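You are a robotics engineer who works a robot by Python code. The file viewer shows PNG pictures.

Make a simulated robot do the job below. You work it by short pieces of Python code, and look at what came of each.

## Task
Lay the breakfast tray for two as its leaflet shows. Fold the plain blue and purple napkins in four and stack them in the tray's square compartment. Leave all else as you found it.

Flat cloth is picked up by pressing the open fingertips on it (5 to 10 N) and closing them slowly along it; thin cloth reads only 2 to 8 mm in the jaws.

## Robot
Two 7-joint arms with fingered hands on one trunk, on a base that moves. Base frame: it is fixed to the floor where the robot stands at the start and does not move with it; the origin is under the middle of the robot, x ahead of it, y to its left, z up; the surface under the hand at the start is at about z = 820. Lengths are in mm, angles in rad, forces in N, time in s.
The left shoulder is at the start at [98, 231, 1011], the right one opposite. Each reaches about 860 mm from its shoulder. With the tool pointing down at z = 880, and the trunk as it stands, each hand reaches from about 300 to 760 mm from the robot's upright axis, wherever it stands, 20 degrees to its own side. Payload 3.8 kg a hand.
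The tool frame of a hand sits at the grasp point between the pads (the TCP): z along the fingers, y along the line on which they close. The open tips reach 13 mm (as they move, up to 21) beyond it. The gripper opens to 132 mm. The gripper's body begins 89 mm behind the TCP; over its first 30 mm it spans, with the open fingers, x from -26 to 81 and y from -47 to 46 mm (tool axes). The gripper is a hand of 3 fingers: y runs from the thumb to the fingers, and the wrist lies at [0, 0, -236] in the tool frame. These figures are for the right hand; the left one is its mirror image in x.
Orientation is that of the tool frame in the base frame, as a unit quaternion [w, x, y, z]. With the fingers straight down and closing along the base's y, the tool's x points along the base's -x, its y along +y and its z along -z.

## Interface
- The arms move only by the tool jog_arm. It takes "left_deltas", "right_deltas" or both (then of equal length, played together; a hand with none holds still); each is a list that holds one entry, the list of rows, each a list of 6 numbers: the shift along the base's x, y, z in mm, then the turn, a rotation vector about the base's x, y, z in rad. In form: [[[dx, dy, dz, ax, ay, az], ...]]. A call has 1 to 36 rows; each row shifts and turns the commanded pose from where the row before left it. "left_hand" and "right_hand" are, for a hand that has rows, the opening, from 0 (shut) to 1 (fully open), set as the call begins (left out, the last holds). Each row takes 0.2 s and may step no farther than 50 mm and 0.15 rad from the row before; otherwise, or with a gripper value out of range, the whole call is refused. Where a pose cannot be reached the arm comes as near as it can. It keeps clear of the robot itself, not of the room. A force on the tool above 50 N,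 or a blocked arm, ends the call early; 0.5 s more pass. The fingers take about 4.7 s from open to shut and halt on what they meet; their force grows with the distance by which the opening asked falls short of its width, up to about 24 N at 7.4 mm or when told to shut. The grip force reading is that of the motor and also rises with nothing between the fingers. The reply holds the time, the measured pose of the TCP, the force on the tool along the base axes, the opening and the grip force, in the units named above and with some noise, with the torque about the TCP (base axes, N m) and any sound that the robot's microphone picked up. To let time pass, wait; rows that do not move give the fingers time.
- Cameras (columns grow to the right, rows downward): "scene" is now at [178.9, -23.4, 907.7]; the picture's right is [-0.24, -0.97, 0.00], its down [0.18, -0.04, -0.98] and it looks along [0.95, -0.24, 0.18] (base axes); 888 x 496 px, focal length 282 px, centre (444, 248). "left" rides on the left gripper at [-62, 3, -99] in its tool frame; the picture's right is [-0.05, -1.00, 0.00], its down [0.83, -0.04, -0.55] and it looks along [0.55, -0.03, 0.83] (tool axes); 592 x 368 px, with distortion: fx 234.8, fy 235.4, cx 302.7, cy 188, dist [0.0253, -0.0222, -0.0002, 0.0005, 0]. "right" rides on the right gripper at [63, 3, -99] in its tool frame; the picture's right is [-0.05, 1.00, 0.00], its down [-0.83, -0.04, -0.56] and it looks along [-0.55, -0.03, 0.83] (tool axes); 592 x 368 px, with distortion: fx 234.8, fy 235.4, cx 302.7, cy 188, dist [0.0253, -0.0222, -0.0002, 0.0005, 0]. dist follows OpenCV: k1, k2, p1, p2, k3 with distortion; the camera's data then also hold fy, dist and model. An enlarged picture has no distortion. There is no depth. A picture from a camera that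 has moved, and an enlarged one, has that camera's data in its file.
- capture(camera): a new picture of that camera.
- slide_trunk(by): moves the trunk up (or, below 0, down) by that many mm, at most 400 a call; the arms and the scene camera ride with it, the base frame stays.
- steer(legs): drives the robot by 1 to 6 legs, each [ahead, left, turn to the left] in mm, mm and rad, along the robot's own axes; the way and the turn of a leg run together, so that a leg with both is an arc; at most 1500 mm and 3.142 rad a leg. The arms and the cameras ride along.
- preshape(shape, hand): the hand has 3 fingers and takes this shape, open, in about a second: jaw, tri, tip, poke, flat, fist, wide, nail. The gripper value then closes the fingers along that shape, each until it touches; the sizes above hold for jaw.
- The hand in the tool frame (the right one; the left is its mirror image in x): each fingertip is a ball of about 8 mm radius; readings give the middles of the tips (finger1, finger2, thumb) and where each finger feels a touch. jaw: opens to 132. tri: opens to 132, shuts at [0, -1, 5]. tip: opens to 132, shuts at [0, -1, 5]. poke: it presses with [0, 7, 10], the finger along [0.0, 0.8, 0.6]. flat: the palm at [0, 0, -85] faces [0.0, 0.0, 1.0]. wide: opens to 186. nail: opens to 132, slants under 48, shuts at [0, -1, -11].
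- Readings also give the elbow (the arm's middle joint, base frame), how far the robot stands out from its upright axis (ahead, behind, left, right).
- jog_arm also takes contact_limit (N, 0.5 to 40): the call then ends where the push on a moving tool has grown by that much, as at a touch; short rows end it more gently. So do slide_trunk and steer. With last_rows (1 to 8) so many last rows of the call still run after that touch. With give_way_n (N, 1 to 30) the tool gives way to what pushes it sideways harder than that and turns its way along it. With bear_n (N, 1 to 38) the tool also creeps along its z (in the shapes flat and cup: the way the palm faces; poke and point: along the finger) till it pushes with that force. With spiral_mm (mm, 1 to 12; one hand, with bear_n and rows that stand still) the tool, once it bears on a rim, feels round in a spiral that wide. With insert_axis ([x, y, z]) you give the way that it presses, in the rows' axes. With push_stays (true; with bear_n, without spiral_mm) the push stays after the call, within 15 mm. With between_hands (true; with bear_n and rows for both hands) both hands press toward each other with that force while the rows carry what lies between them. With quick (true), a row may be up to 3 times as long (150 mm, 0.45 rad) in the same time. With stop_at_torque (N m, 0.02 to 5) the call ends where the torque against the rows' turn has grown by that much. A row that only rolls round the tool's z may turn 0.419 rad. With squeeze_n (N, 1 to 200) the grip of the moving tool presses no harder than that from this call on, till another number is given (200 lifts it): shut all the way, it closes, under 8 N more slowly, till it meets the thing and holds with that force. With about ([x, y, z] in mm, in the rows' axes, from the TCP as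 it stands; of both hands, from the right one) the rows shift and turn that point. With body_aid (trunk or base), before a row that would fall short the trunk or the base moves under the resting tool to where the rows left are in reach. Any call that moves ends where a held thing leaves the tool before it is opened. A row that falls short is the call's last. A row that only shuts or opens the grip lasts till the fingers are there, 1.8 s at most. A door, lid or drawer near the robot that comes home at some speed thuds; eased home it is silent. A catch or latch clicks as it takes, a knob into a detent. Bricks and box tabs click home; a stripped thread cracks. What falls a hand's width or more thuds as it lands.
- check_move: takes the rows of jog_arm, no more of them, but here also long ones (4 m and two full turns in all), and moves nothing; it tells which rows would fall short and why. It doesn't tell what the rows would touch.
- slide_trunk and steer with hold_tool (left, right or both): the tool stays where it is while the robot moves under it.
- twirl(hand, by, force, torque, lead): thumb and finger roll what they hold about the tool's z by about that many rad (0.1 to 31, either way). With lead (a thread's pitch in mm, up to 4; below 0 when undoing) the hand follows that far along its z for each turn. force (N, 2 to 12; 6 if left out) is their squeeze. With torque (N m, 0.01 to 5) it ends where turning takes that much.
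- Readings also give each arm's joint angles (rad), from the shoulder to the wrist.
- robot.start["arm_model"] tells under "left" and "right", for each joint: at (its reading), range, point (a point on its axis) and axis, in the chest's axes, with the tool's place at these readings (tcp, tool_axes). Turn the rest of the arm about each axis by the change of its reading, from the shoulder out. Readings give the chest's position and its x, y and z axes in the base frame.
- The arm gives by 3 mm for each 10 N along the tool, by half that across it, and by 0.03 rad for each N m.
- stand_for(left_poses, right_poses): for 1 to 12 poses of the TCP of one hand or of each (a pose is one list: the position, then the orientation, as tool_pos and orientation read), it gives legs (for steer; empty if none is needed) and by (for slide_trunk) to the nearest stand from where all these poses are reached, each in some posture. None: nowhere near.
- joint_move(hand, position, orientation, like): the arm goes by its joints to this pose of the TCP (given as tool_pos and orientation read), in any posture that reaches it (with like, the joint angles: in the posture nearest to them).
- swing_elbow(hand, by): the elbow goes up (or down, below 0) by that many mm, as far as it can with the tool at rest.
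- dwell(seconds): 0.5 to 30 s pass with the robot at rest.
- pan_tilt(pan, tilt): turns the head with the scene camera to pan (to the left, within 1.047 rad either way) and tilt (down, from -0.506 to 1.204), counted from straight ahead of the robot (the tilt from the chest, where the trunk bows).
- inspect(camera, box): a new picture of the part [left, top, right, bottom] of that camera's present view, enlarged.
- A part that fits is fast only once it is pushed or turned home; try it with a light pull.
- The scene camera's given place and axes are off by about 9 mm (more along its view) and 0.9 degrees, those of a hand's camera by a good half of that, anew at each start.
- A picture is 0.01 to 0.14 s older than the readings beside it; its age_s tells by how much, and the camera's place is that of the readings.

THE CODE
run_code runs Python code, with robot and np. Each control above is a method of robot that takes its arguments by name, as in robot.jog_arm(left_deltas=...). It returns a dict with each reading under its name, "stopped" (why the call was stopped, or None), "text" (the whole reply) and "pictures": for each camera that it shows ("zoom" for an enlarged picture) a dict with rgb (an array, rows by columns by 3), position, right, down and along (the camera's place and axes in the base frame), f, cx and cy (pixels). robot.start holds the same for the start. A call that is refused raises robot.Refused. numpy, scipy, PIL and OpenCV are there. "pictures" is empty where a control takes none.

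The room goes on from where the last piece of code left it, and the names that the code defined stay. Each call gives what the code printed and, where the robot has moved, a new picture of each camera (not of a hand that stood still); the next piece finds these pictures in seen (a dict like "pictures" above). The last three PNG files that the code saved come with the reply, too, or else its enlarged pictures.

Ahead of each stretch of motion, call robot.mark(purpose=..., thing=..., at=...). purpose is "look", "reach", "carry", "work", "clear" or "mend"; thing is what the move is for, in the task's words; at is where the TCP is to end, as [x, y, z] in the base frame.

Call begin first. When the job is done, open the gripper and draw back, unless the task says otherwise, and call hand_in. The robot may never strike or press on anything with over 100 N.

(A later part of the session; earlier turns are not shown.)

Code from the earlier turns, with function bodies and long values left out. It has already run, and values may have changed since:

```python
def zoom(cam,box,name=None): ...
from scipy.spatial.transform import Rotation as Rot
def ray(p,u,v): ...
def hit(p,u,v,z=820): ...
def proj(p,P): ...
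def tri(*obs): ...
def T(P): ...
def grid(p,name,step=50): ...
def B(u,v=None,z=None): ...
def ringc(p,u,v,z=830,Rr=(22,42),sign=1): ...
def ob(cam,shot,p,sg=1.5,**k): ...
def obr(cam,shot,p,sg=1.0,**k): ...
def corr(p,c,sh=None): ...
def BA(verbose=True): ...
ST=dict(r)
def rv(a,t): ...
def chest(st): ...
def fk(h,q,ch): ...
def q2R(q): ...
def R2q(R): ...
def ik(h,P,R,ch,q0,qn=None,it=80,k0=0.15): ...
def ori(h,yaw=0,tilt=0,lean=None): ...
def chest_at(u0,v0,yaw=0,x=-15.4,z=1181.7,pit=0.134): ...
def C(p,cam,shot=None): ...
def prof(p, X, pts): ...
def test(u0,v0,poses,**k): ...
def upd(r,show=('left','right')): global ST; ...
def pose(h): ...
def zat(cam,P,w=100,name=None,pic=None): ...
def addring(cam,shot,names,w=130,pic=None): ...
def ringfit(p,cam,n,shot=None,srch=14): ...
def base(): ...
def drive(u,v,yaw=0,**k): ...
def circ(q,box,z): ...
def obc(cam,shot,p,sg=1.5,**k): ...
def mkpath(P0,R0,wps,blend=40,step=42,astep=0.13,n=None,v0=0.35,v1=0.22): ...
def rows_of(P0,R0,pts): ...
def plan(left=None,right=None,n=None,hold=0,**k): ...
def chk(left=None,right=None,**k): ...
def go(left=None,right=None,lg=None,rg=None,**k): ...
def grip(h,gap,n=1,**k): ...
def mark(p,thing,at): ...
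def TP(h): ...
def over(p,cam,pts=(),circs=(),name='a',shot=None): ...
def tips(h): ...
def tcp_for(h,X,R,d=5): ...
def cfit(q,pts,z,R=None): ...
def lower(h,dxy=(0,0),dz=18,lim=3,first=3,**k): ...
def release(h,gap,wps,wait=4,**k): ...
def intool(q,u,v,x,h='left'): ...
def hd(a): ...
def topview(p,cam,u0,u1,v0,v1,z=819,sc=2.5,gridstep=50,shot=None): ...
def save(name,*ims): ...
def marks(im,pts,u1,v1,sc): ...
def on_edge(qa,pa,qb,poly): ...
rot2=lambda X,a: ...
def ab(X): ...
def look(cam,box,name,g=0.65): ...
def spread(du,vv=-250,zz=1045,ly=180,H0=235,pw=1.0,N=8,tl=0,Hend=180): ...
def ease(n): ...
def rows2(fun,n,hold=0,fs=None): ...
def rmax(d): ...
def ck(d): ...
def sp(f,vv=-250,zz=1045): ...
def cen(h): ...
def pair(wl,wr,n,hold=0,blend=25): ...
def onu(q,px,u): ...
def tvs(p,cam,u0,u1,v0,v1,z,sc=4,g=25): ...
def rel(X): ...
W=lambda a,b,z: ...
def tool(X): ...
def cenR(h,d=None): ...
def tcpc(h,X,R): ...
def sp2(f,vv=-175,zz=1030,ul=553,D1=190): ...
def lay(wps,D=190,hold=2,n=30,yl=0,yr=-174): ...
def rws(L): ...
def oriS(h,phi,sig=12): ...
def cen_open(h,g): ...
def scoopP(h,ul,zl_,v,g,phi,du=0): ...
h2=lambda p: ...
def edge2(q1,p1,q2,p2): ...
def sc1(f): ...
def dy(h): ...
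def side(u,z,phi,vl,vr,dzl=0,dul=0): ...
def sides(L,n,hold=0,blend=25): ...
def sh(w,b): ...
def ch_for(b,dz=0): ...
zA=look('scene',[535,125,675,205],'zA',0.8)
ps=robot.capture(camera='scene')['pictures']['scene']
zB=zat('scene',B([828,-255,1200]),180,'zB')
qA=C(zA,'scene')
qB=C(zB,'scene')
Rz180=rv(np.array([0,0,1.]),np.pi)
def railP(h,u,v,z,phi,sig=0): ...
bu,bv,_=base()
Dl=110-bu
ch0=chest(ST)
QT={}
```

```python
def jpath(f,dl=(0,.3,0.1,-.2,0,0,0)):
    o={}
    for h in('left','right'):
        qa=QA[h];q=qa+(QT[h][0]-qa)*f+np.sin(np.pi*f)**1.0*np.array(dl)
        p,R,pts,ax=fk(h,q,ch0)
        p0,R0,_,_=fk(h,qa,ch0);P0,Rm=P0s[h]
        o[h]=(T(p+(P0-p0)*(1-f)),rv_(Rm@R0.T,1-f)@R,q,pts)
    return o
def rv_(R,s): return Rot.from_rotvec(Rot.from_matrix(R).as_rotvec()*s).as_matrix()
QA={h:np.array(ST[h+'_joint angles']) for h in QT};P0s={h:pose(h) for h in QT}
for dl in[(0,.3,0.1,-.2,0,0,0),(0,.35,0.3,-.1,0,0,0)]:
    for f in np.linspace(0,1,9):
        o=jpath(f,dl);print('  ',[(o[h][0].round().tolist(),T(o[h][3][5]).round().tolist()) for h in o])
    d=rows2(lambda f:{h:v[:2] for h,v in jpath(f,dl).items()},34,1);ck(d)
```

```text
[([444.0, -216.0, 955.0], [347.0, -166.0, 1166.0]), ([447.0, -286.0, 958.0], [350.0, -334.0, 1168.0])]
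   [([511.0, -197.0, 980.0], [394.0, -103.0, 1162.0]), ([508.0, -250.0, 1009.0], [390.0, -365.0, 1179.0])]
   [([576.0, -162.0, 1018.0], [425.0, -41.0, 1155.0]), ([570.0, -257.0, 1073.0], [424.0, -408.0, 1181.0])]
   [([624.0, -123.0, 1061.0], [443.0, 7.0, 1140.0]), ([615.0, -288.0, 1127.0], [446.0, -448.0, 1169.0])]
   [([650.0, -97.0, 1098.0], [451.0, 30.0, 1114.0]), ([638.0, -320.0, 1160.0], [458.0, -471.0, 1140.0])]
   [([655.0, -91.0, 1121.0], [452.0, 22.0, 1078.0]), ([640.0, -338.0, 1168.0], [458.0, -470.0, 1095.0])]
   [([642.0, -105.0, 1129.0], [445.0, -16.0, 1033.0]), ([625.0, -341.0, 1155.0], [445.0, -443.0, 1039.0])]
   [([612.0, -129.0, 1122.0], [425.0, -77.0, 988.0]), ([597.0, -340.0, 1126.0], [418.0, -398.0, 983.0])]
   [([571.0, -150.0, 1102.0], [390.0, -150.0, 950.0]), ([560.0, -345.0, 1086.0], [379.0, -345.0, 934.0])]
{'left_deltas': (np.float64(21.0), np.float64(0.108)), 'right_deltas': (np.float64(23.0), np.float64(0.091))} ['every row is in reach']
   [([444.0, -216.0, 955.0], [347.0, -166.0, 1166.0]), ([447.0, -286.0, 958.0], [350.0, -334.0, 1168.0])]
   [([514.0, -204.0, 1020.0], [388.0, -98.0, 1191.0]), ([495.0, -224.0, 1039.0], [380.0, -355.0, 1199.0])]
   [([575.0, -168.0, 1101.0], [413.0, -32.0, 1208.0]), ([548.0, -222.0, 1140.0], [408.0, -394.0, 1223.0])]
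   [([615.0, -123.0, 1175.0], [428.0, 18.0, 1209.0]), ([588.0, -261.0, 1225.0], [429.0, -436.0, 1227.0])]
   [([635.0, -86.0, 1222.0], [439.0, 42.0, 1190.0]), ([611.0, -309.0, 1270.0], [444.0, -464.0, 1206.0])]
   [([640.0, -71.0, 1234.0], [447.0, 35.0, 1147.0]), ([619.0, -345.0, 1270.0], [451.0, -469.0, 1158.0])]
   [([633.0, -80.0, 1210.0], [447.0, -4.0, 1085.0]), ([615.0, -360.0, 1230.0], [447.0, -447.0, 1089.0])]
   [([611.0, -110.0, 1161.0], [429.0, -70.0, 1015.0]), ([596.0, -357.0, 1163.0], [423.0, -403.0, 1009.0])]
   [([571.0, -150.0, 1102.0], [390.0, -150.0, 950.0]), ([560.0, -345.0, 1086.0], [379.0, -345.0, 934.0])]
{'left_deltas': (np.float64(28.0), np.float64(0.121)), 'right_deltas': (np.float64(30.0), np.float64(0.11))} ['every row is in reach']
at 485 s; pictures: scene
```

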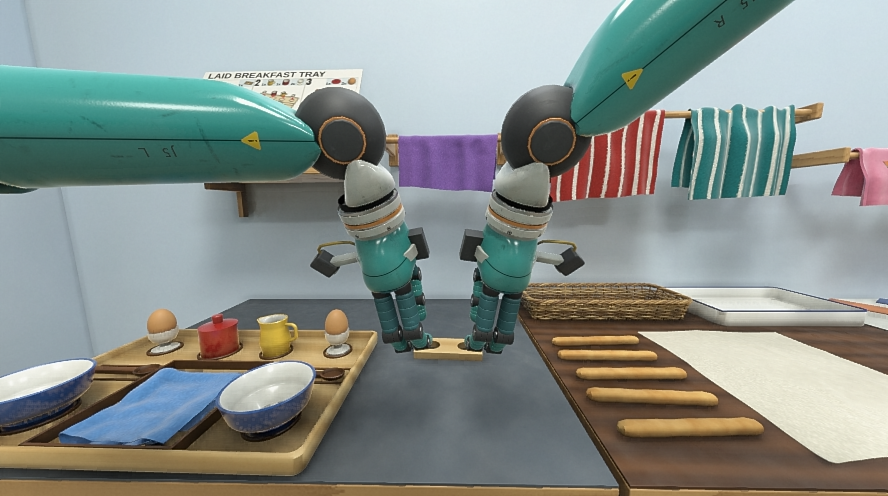

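```python
def jp2(f):
    o=jpath(f);b=16*np.sin(np.pi*min(1,f/0.4))
    return {'left':(o['left'][0]+[0,b,0],o['left'][1]),'right':(o['right'][0]-[0,b,0],o['right'][1])}
d=rows2(jp2,28,1)
if ck(d) and all(v[1]<0.149 for v in rmax(d).values()):
    mark('reach','purple napkin',jp2(1)['right'][0])
    upd(robot.jog_arm(**d,left_hand=44/132,right_hand=44/132))
    print(cen('left'),cen('right'))
```

```text
{'left_deltas': (np.float64(27.0), np.float64(0.134)), 'right_deltas': (np.float64(28.0), np.float64(0.112))} ['every row is in reach']
t=491.1 stop=None
 left T[ 571.  -150.7 1102.1] F[-9.8 -5.5 -3.8] gap 44.2 gf 0.1 q [0.92, 0.37, -0.82, 1.2, -1.65, -1.02, 2.18] elb[163.  42. 981.]
 right T[ 559.9 -345.4 1085.9] F[ 0.  -0.9  0.2] gap 44.7 gf 0.0 q [0.96, 0.4, -0.98, 1.19, -1.54, -1.14, -0.96] elb[ 169. -551.  991.]
  left joints allow a turn about the tool's z of: [5.236, -0.698] | right joints allow a turn about the tool's z of: [3.84, -1.92]
[ 572.6 -150.7 1107.2] [ 565.1 -342.6 1094.6]
at 491 s; pictures: scene, right, left
```

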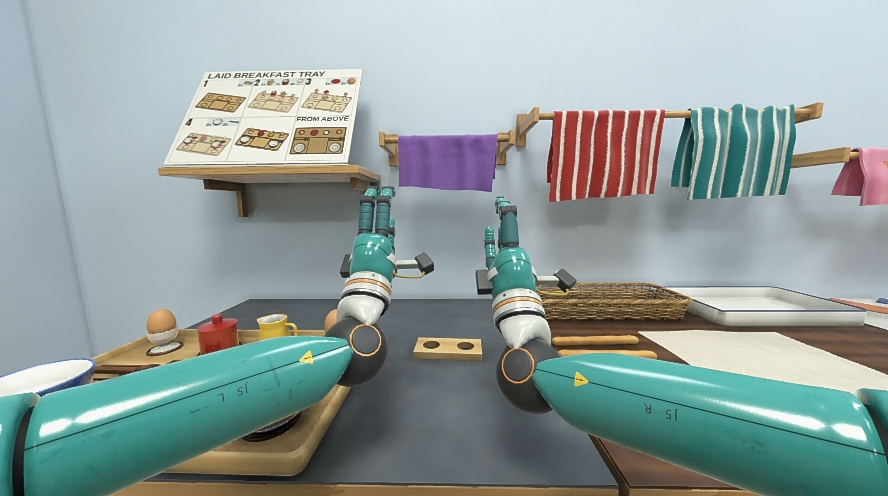

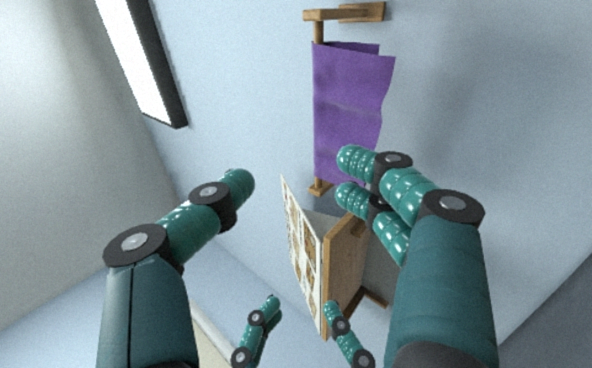

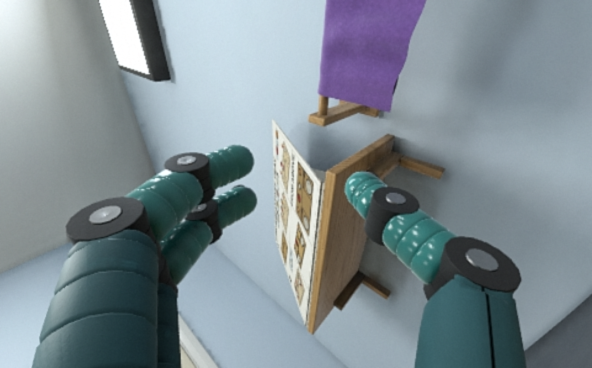

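```python
print('egg cup foot',T(hit(qB if False else C(seen['scene'],'scene'),337,352,826)))
pS0=C(seen['scene'],'scene');pL0=C(seen['left'],'left');pR0=C(seen['right'],'right')
zL0=look('left',[310,40,430,130],'zl',0.8);zR0=look('right',[300,20,420,110],'zr',0.8)
eg=T(hit(pS0,337,352,826));egg=np.array([eg[0],eg[1],887.])
q=np.array(ST['left_joint angles']);p,R,pts,ax=fk('left',q,chest(ST));w=T(pts[5]);e=T(pts[3]);tp=T(p)
for du in(150,180,212):
    S=np.vstack([np.linspace(e,w,30),np.linspace(w,tp,30)])+[du,0,0];print(du,np.linalg.norm(S-egg,axis=1).min().round())
```

```text
egg cup foot [614.6 -33.3 826. ]
150 153.0
180 137.0
212 121.0
at 491 s; pictures: zl.png, zr.png
```

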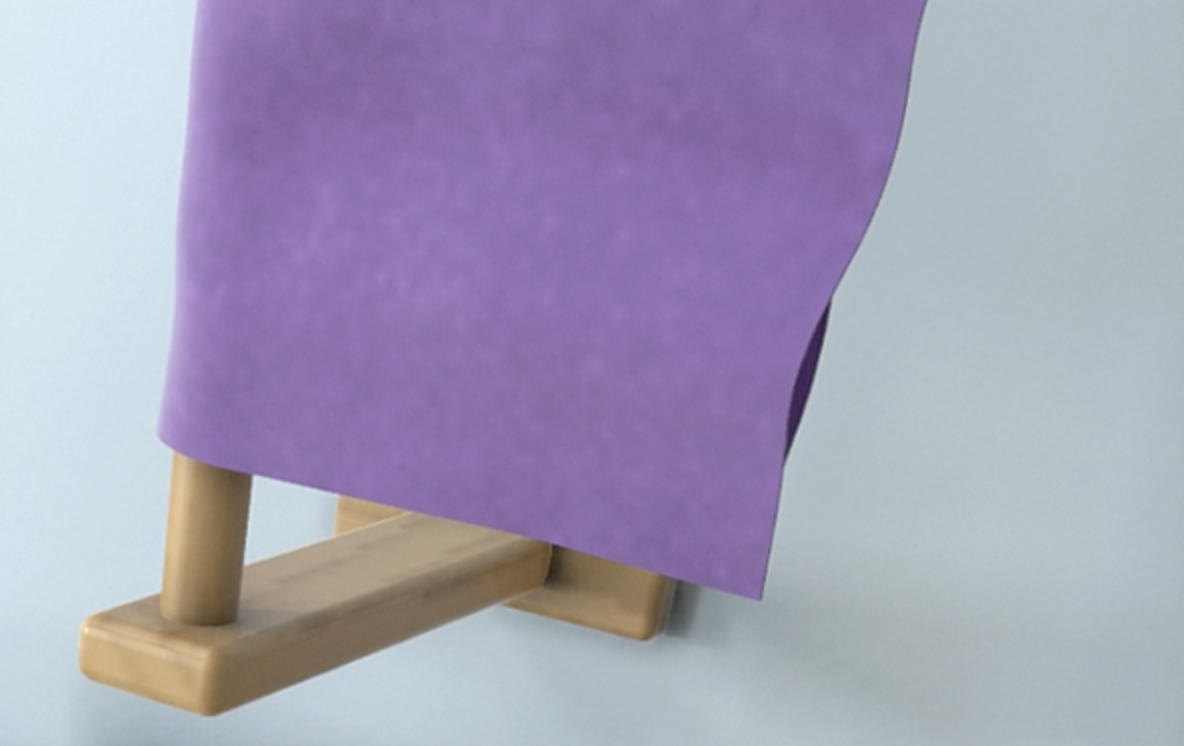

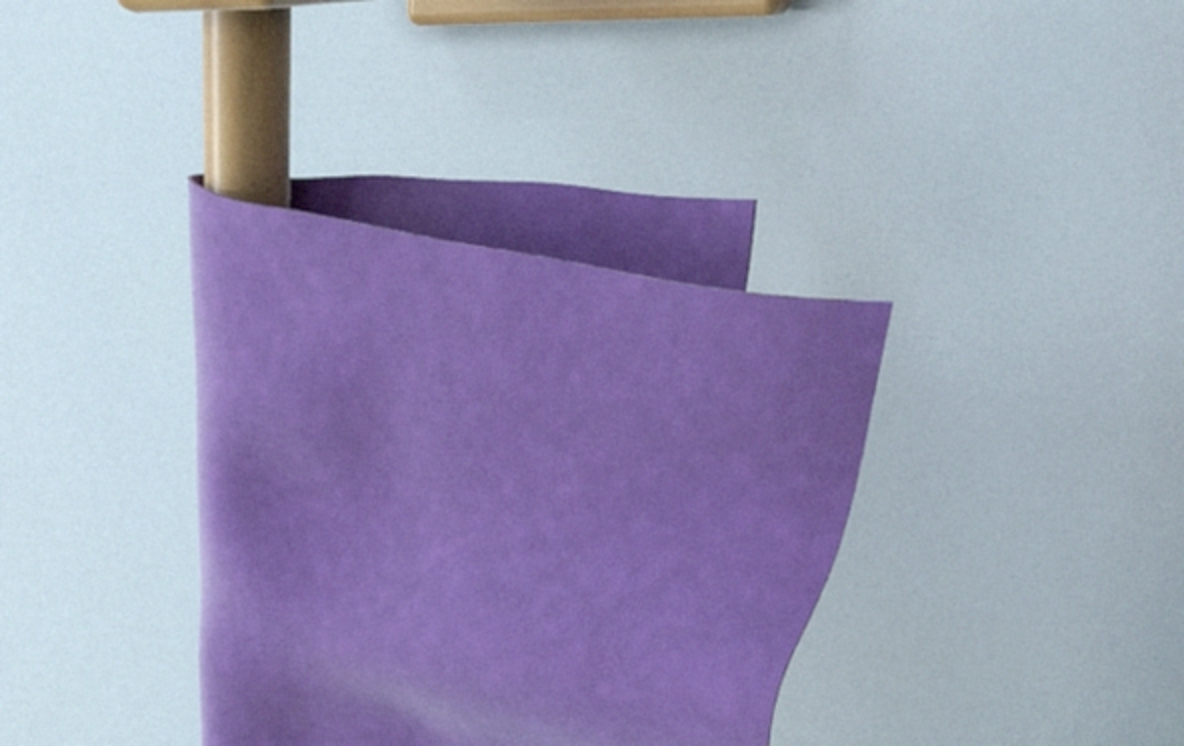

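```python
mark('reach','purple napkin',[772,-345,1086])
drive(110,-248)
print(T(tips('left')),T(tips('right')))
zl=look('left',[260,90,420,240],'zl',0.8);zr=look('right',[250,60,410,210],'zr',0.8)
```

```text
t=492.6 stop=None
 left T[ 787.3 -149.9 1100. ] F[-9.3 -5.6 -4. ] gap 44.2 gf 0.3 q [0.92, 0.37, -0.82, 1.2, -1.65, -1.02, 2.18] elb[376.  42. 981.]
 right T[ 776.7 -344.4 1084.1] F[-0.1 -0.4  0.2] gap 44.7 gf 0.1 q [0.96, 0.4, -0.98, 1.19, -1.54, -1.14, -0.96] elb[ 383. -550.  992.]
base [111.782, -252.922, 0.003]
[[ 770.3 -162.3 1129. ]
 [ 770.3 -137.9 1128.8]
 [ 807.5 -149.7 1081.3]] [[ 802.  -353.6 1069.7]
 [ 801.2 -329.4 1069.9]
 [ 762.1 -341.5 1115.9]]
at 493 s; pictures: scene, right, left, zl.png, zr.png
```

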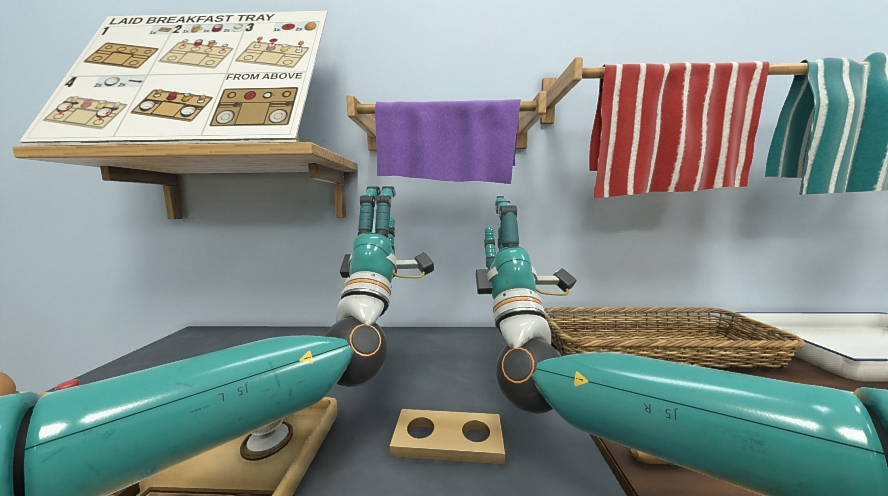

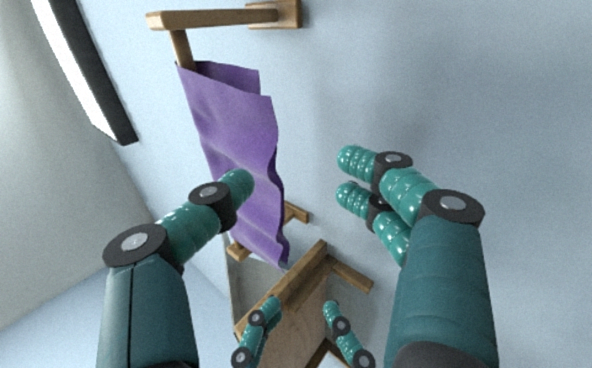

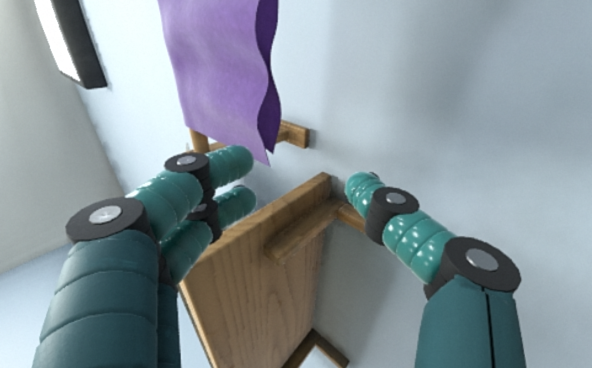

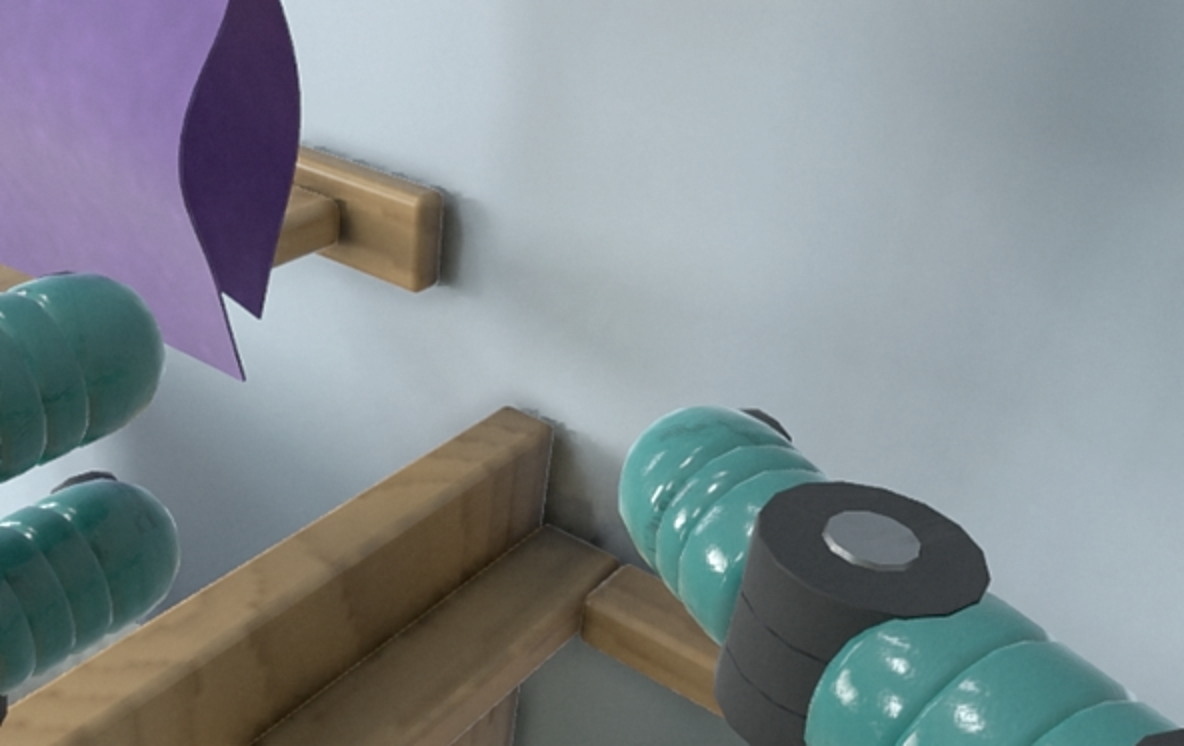

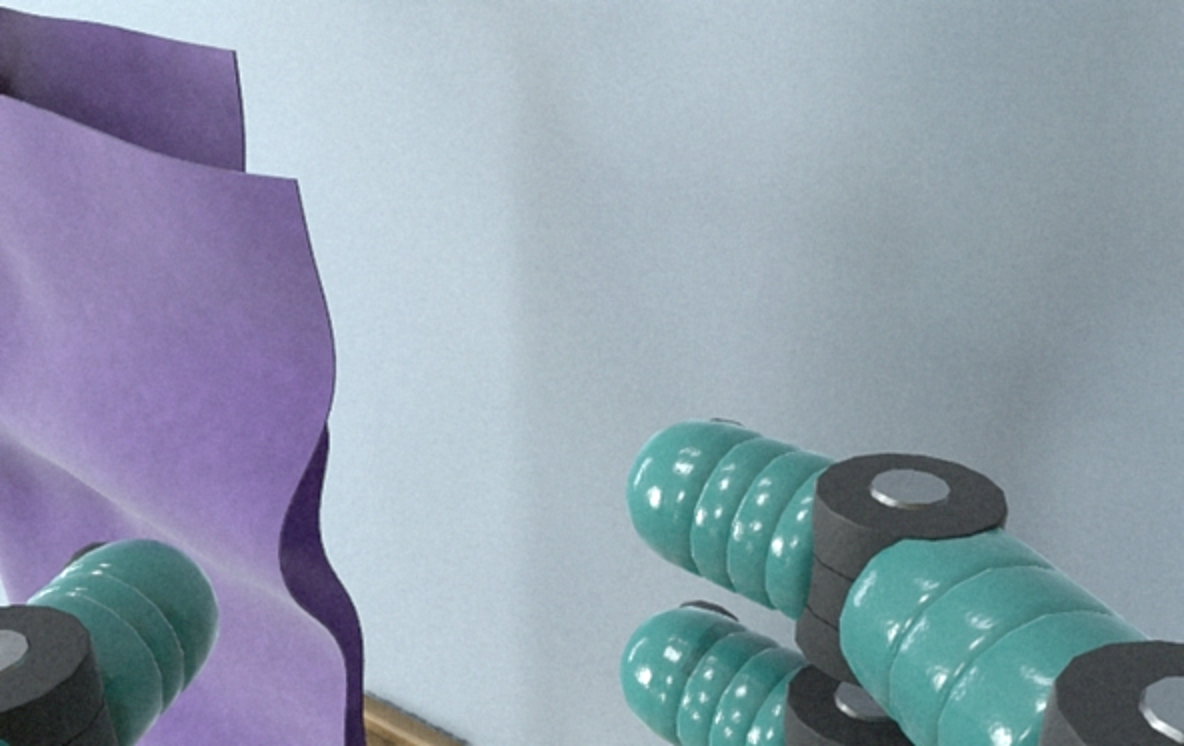

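```python
zs=look('scene',[360,90,540,240],'zs',0.8);qs=C(zs,'scene')
ql=C(zl,'left');qr=C(zr,'right');qL0=C(zL0,'left');qR0=C(zR0,'right')
X,e=tri((qL0,*h2((762,600))),(ql,*h2((243,380))));print('L front (own)',T(X),e)
X,e=tri((qR0,*h2((892,303))),(qr,*h2((296,180))));print('R front (own)',T(X),e)
X,e=tri((qR0,*h2((756,200))),(qr,*h2((234,50))));print('R back (own)',T(X),e)
zr2=look('right',[250,220,330,290],'zr',0.8);qr2=C(zr2,'right')
for nm,p in[('Lfront',(243,380)),('Lback',(260,318)),('Lfront edge',(182,165)),('Lback edge',(300,110))]:
    o,d=ray(ql,*h2(p));o=T(o);d=T(d);print(nm,[(o+d*(u-o[0])/d[0]).round().tolist() for u in(812,822,832,842,852)])
```

```text
L front (own) [ 817.1 -129.1 1159.4] [0.3, 0.3]
R front (own) [ 818.6 -371.5 1142.8] [1.9, 1.9]
R back (own) [ 838.9 -383.1 1175.8] [1.9, 1.9]
Lfront [[812.0, -133.0, 1154.0], [822.0, -125.0, 1165.0], [832.0, -117.0, 1176.0], [842.0, -109.0, 1187.0], [852.0, -100.0, 1197.0]]
Lback [[812.0, -144.0, 1150.0], [822.0, -137.0, 1161.0], [832.0, -130.0, 1171.0], [842.0, -123.0, 1182.0], [852.0, -116.0, 1192.0]]
Lfront edge [[812.0, -161.0, 1164.0], [822.0, -156.0, 1176.0], [832.0, -150.0, 1188.0], [842.0, -145.0, 1200.0], [852.0, -140.0, 1212.0]]
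Lback edge [[812.0, -173.0, 1142.0], [822.0, -169.0, 1152.0], [832.0, -165.0, 1162.0], [842.0, -161.0, 1172.0], [852.0, -157.0, 1182.0]]
at 493 s; pictures: zs.png, zr.png
```

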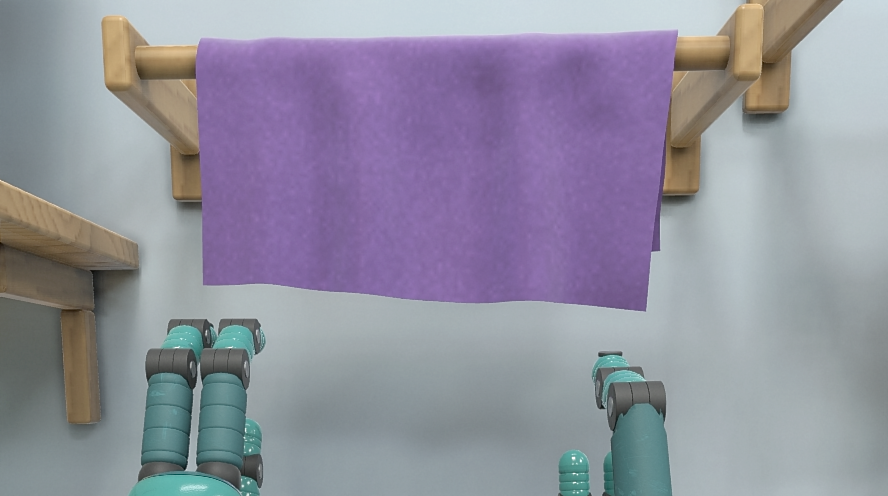

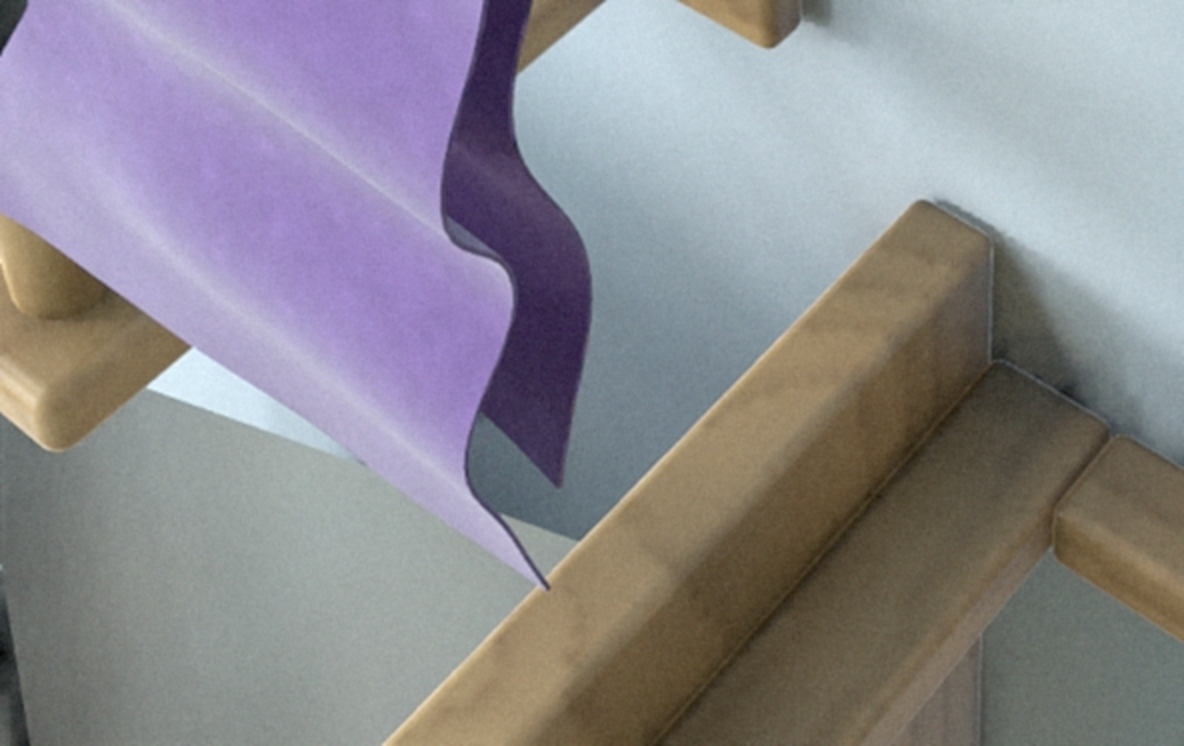

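```python
for nm,a,b in[('Lfront',(243,380),(548,589)),('Lback',(260,318),(560,488)),('front wave',(182,175),(467,470)),('back wave',(300,110),(590,290))]:
    X,e=tri((ql,*h2(a)),(qr2,*h2(b)));print(nm,T(X),e)
X,e=tri((ql,*h2((243,380))),(qs,203,285));print('Lfront ls',T(X),e)
X,e=tri((qr,*h2((296,180))),(qs,646,311));print('Rfront rs',T(X),e)
X,e=tri((qr,*h2((234,50))),(qs,660,250));print('Rback rs',T(X),e)
print(proj(qs,tips('left')),proj(qs,tips('right')))
for p in[(203,285),(646,311)]:
    o,d=ray(qs,*p);o=T(o);d=T(d);print(o+d*(819-o[0])/d[0])
X,e=tri((ql,*h2((550,422))),(qr2,*h2((992,238))));print('wall',T(X),e)
```

```text
Lfront [ 840.  -111.7 1180.2] [2.8, 2.8]
Lback [ 849.7 -118.5 1186.1] [2.6, 2.6]
front wave [ 826.5 -153.  1177.1] [3.1, 3.1]
back wave [ 855.9 -155.8 1182.2] [2.4, 2.4]
Lfront ls [ 813.8 -130.5 1155.3] [1.0, 1.0]
Rfront rs [ 821.4 -365.  1141.9] [4.8, 4.8]
Rback rs [ 841.7 -376.5 1175.4] [5.0, 5.0]
[[250.4 329.9]
 [199.5 330.9]
 [244.2 427.3]] [[637.1 446.9]
 [590.1 447. ]
 [630.8 353.3]]
[ 819.  -128.3 1155.4]
[ 819.  -360.2 1139.4]
wall [ 997.5  -23.3 1211.8] [0.7, 0.7]
at 493 s; pictures: none, as the robot has not moved
```

```python
def rearP(h,u,v,z,g,phi=130):
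    e=np.array([np.cos(np.radians(phi)),0,np.sin(np.radians(phi))]);X=np.array([u,v,z])+e*(g/2+8)
    return railP(h,*X,phi)
wl=[rearP('left',820,-150,1132,28),rearP('left',820,-150,1172,28)]
wr=[rearP('right',833,-349,1118,30),rearP('right',833,-349,1159,30)]
t=chk(left=wl,right=wr)
if 'every row' in t:
    mark('reach','purple napkin',wr[-1][0])
    go(left=wl,right=wr,lg=28,rg=30,n=10,hold=2,blend=14)
    print(T(tips('left')),T(tips('right')))
    zl=look('left',[220,100,390,260],'zl',0.8);zr=look('right',[210,100,380,260],'zr',0.8);zs=look('scene',[360,110,540,220],'zs',0.8)
```

```text
5 rows: every row is in reach
left fingertips at the last pose, as now bent (base frame): [[725.0, -343.0, 1211.0], [730.0, -320.0, 1211.0], [765.0, -341.0, 1164.0]]
right fingertips at the last pose, as now bent (base frame): [[722.0, -551.0, 1151.0], [728.0, -528.0, 1151.0], [686.0, -530.0, 1197.0]]
t=495.1 stop=None
 left T[ 801.2 -149.5 1184.9] F[-9.8 -5.9 -4. ] gap 29.0 gf 0.1 q [1.0, 0.4, -0.71, 1.3, -1.51, -0.89, 2.01] elb[ 394.   46. 1008.]
 right T[ 808.5 -352.5 1170. ] F[ 0.2 -0.6  0.4] gap 28.8 gf 0.1 q [1.08, 0.44, -0.88, 1.22, -1.43, -1.01, -1.04] elb[ 407. -555. 1029.]
  left_mean force: [-10.72, -3.24, -3.95] | right_mean force: [-0.16, -0.3, 0.29] | left joints allow a turn about the tool's z of: [5.061, -0.873] | right joints allow a turn about the tool's z of: [4.014, -1.92]
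[[ 788.7 -161.5 1208. ]
 [ 788.8 -136.9 1207.8]
 [ 816.3 -149.4 1172.4]] [[ 829.6 -360.7 1161.7]
 [ 829.7 -336.6 1161. ]
 [ 798.  -349.9 1196.5]]
at 495 s; pictures: scene, right, left, zl.png, zr.png, zs.png
```

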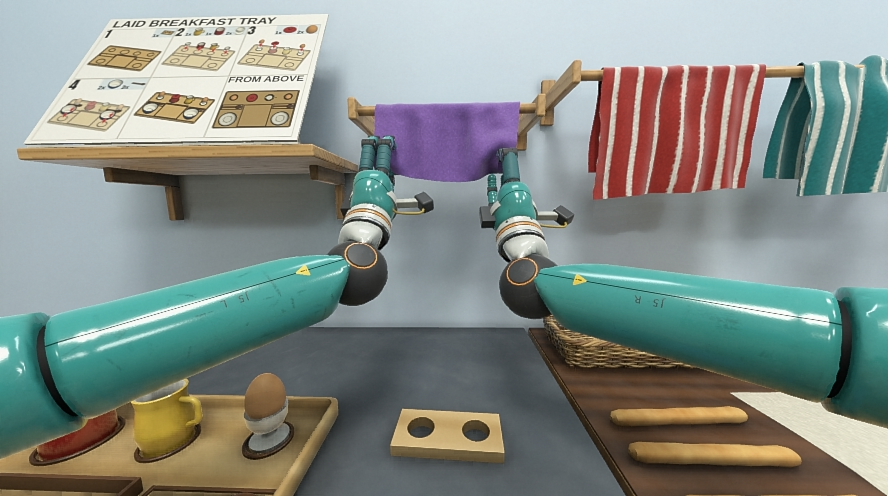

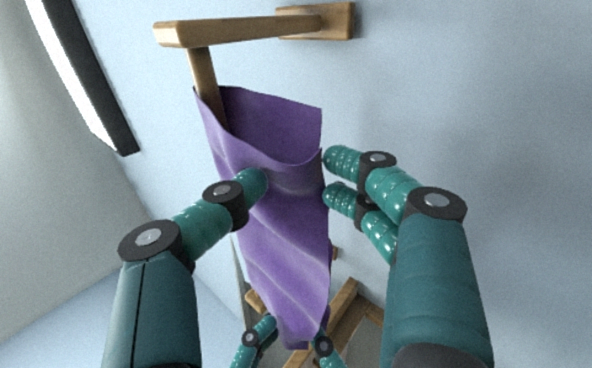

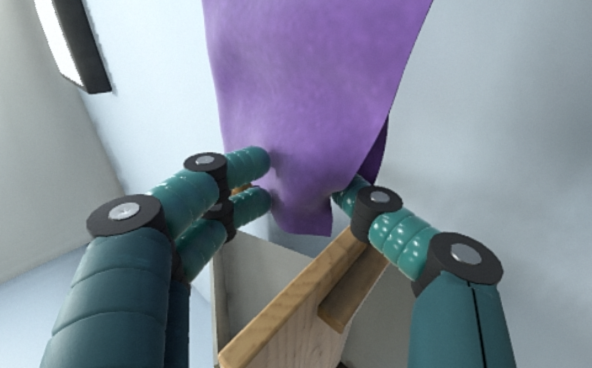

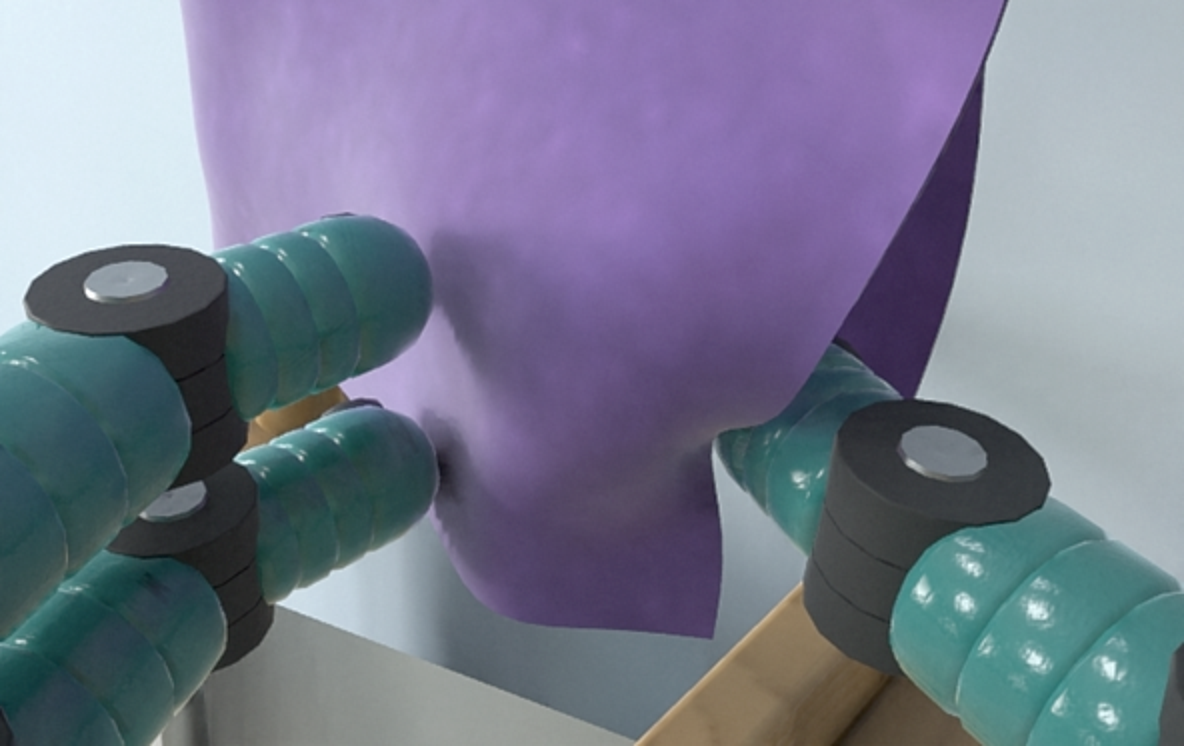

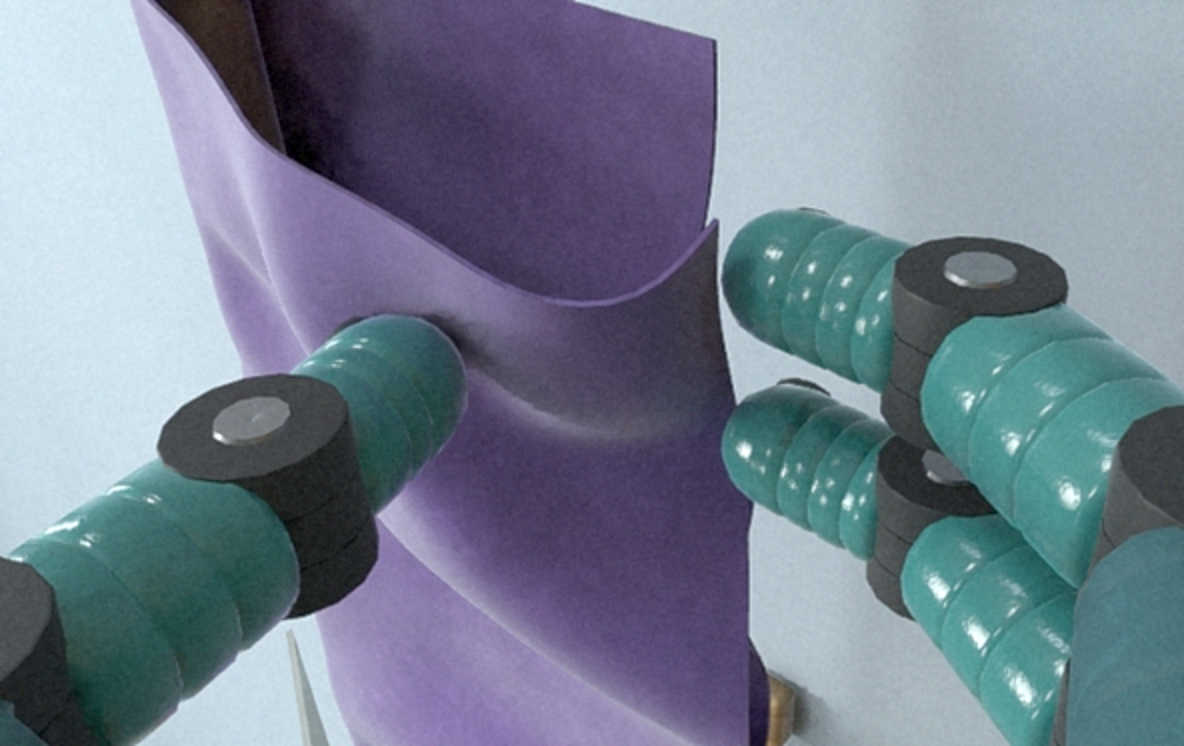

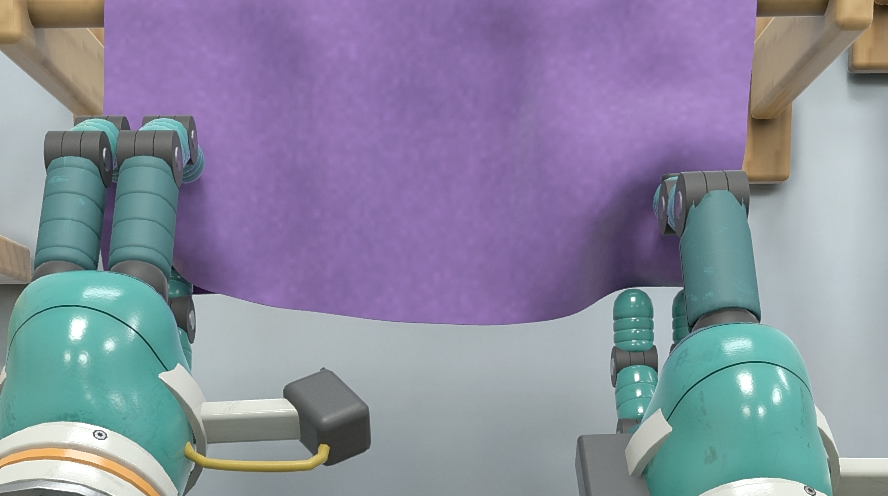

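```python
mark('mend','purple napkin',TP('right')+[4,0,-9])
upd(robot.jog_arm(left_deltas=rws([(0.5,0,-2)]*3+[(0,0,0)]*3),right_deltas=rws([(1.4,0,-3)]*3+[(0,0,0)]*3),left_hand=48/132,right_hand=52/132))
print(T(tips('left')),T(tips('right')))
zl=look('left',[220,100,390,260],'zl',0.8);zr=look('right',[210,100,380,260],'zr',0.8);zs=look('scene',[360,110,540,220],'zs',0.8)
```

```text
t=496.5 stop=None
 left T[ 802.3 -149.9 1178.6] F[-9.6 -5.4 -3.9] gap 48.4 gf 0.1 q [1.0, 0.39, -0.72, 1.28, -1.52, -0.9, 2.03] elb[ 395.   44. 1007.]
 right T[ 812.9 -352.1 1161.1] F[-0.1 -0.8  0.5] gap 50.8 gf 0.0 q [1.08, 0.43, -0.9, 1.18, -1.46, -1.02, -1.0] elb[ 408. -549. 1028.]
  left_mean force: [-10.6, -3.1, -3.94] | right_mean force: [-0.17, -0.53, 0.44] | left joints allow a turn about the tool's z of: [5.061, -0.873] | right joints allow a turn about the tool's z of: [4.014, -2.094]
[[ 784.  -162.5 1209.2]
 [ 783.2 -137.6 1208.6]
 [ 824.2 -149.2 1158.6]] [[ 841.5 -360.8 1144.5]
 [ 840.8 -337.1 1143.9]
 [ 795.1 -349.7 1195.9]]
at 497 s; pictures: scene, right, left, zl.png, zr.png, zs.png
```

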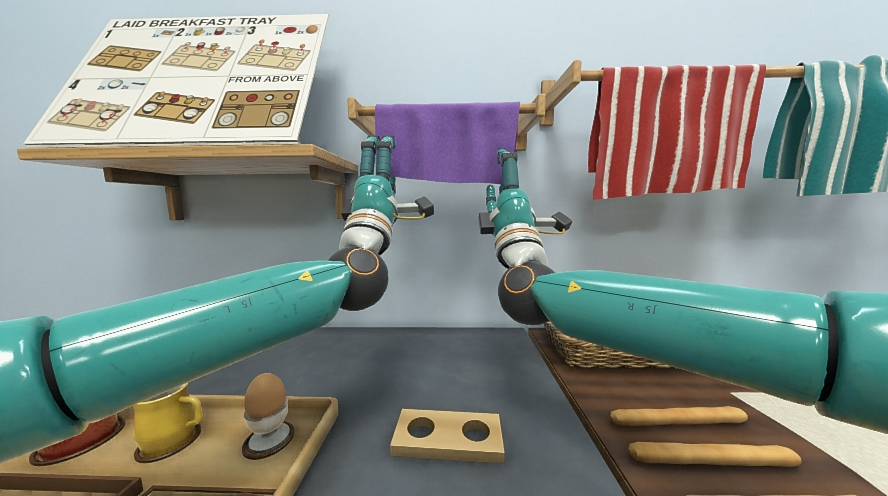

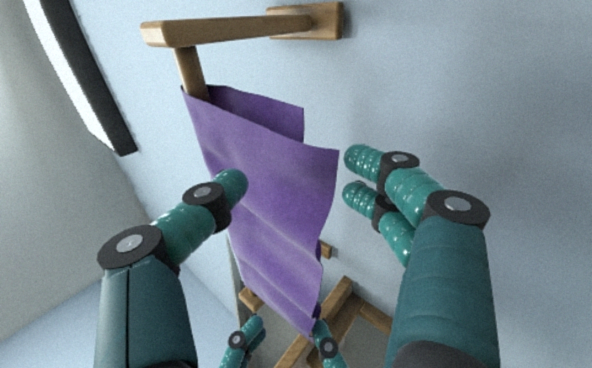

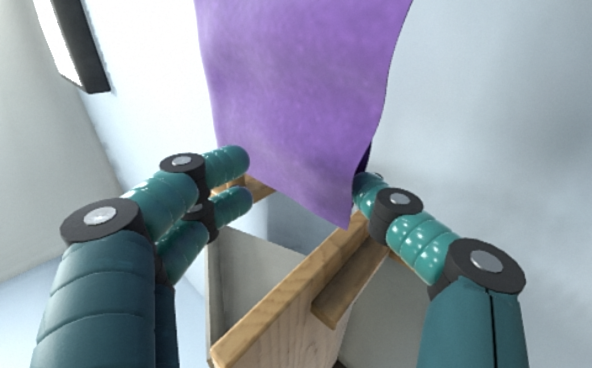

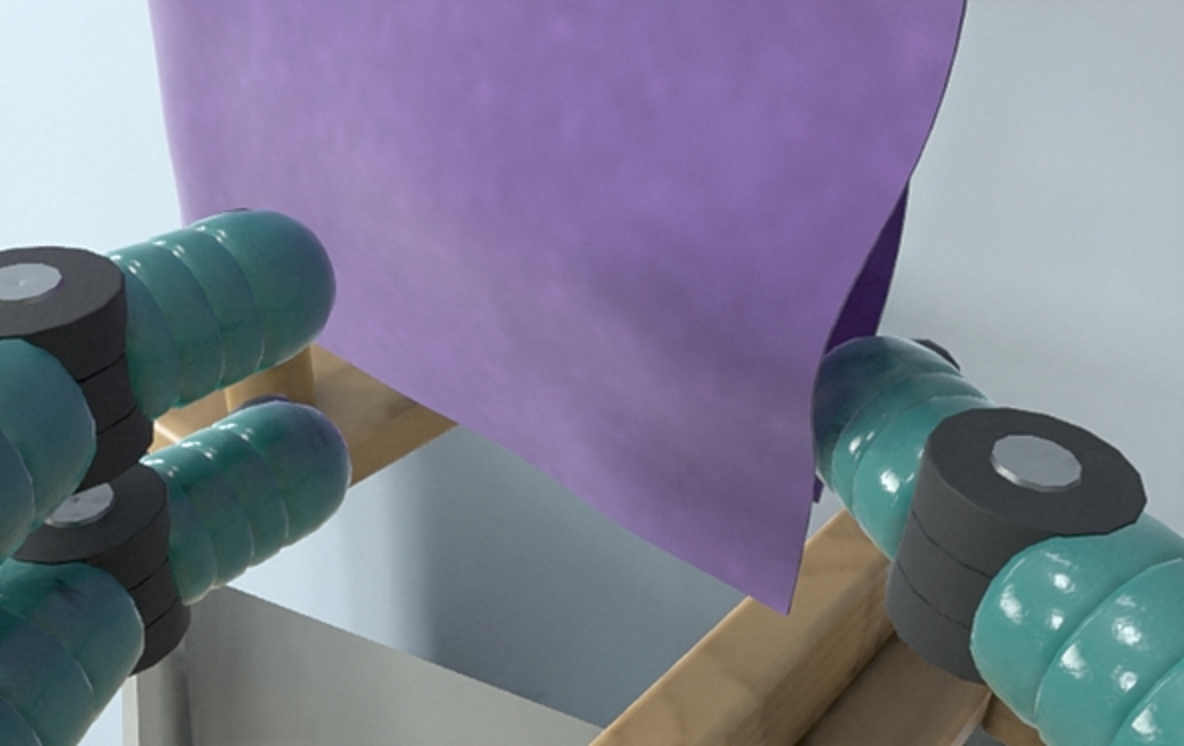

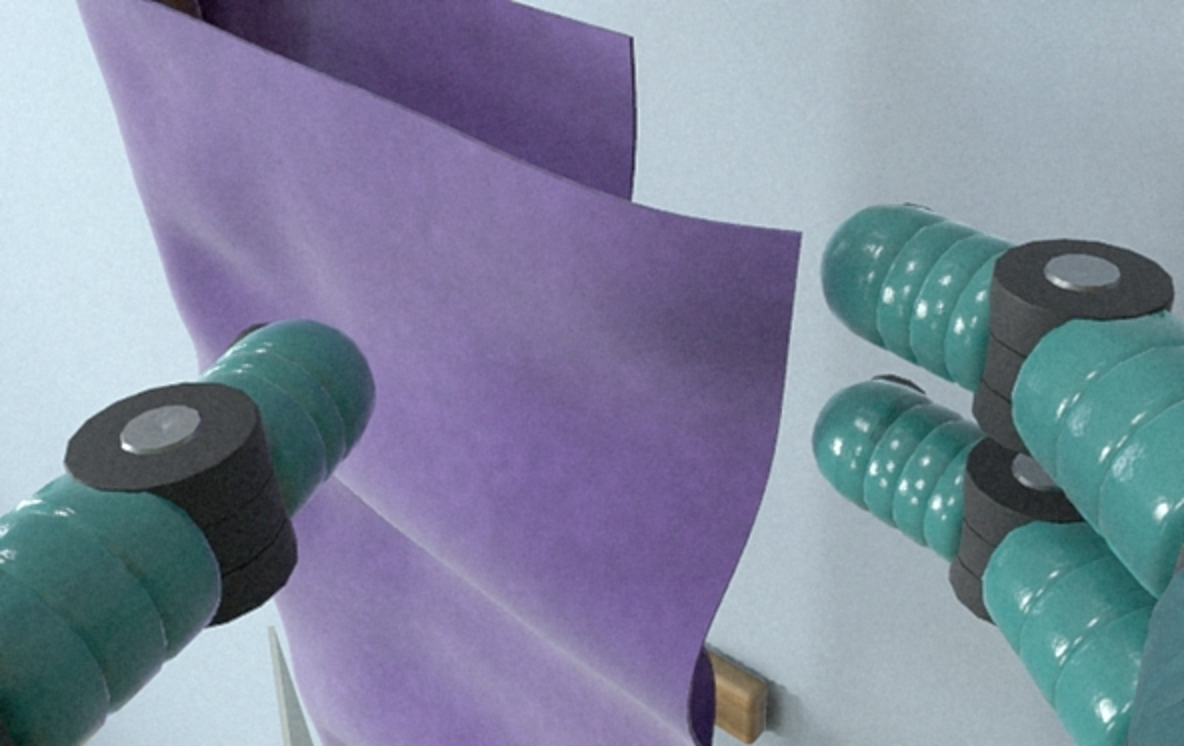

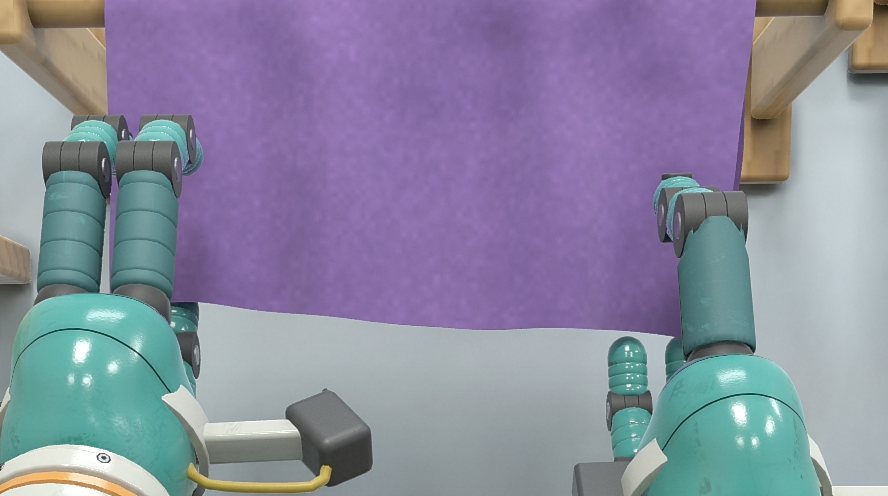

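```python
ql3=C(zl,'left');qr3=C(zr,'right');qs3=C(zs,'scene')
for nm,q1,a,q2,b in[('Lfront',ql,(243,380),ql3,(788,613)),('Lback',ql,(260,318),ql3,(818,502)),('Rfront',qr,(296,180),qr3,(801,233)),('Rback',qr,(234,50),qr3,(632,37))]:
    X,e=tri((q1,*h2(a)),(q2,*h2(b)));print(nm,T(X),e)
for nm,q,pts,zz in[('L hem',ql3,[(808,500),(815,390),(860,270),(908,175)],lambda v:1159),('R hem',qr3,[(790,330),(775,460),(745,550)],None)]:
    for p in pts:
        o,d=ray(q,*h2(p));o=T(o);d=T(d);print(nm,p,[(o+d*(z-o[2])/d[2]).round().tolist() for z in((1156,1160,1164) if nm[0]=='L' else(1144,1148,1152))])
print(proj(qs3,tips('left')),proj(qs3,tips('right')))
```

```text
Lfront [ 817.1 -127.  1160.7] [1.5, 1.5]
Lback [ 825.9 -134.2 1164.5] [0.1, 0.1]
Rfront [ 819.6 -370.6 1142. ] [1.3, 1.3]
Rback [ 838.5 -380.7 1175.7] [0.8, 0.8]
L hem (808, 500) [[803.0, -152.0, 1156.0], [813.0, -145.0, 1160.0], [822.0, -137.0, 1164.0]]
L hem (815, 390) [[800.0, -166.0, 1156.0], [809.0, -160.0, 1160.0], [818.0, -154.0, 1164.0]]
L hem (860, 270) [[804.0, -175.0, 1156.0], [813.0, -171.0, 1160.0], [823.0, -166.0, 1164.0]]
L hem (908, 175) [[809.0, -182.0, 1156.0], [819.0, -178.0, 1160.0], [829.0, -174.0, 1164.0]]
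R hem (790, 330) [[823.0, -359.0, 1144.0], [830.0, -354.0, 1148.0], [836.0, -350.0, 1152.0]]
R hem (775, 460) [[821.0, -343.0, 1144.0], [828.0, -338.0, 1148.0], [834.0, -332.0, 1152.0]]
R hem (745, 550) [[816.0, -334.0, 1144.0], [822.0, -328.0, 1148.0], [828.0, -322.0, 1152.0]]
[[182.3 138.5]
 [111.8 140.6]
 [174.  298.1]] [[707.3 332.5]
 [648.5 334.5]
 [706.2 176.4]]
at 497 s; pictures: none, as the robot has not moved
```

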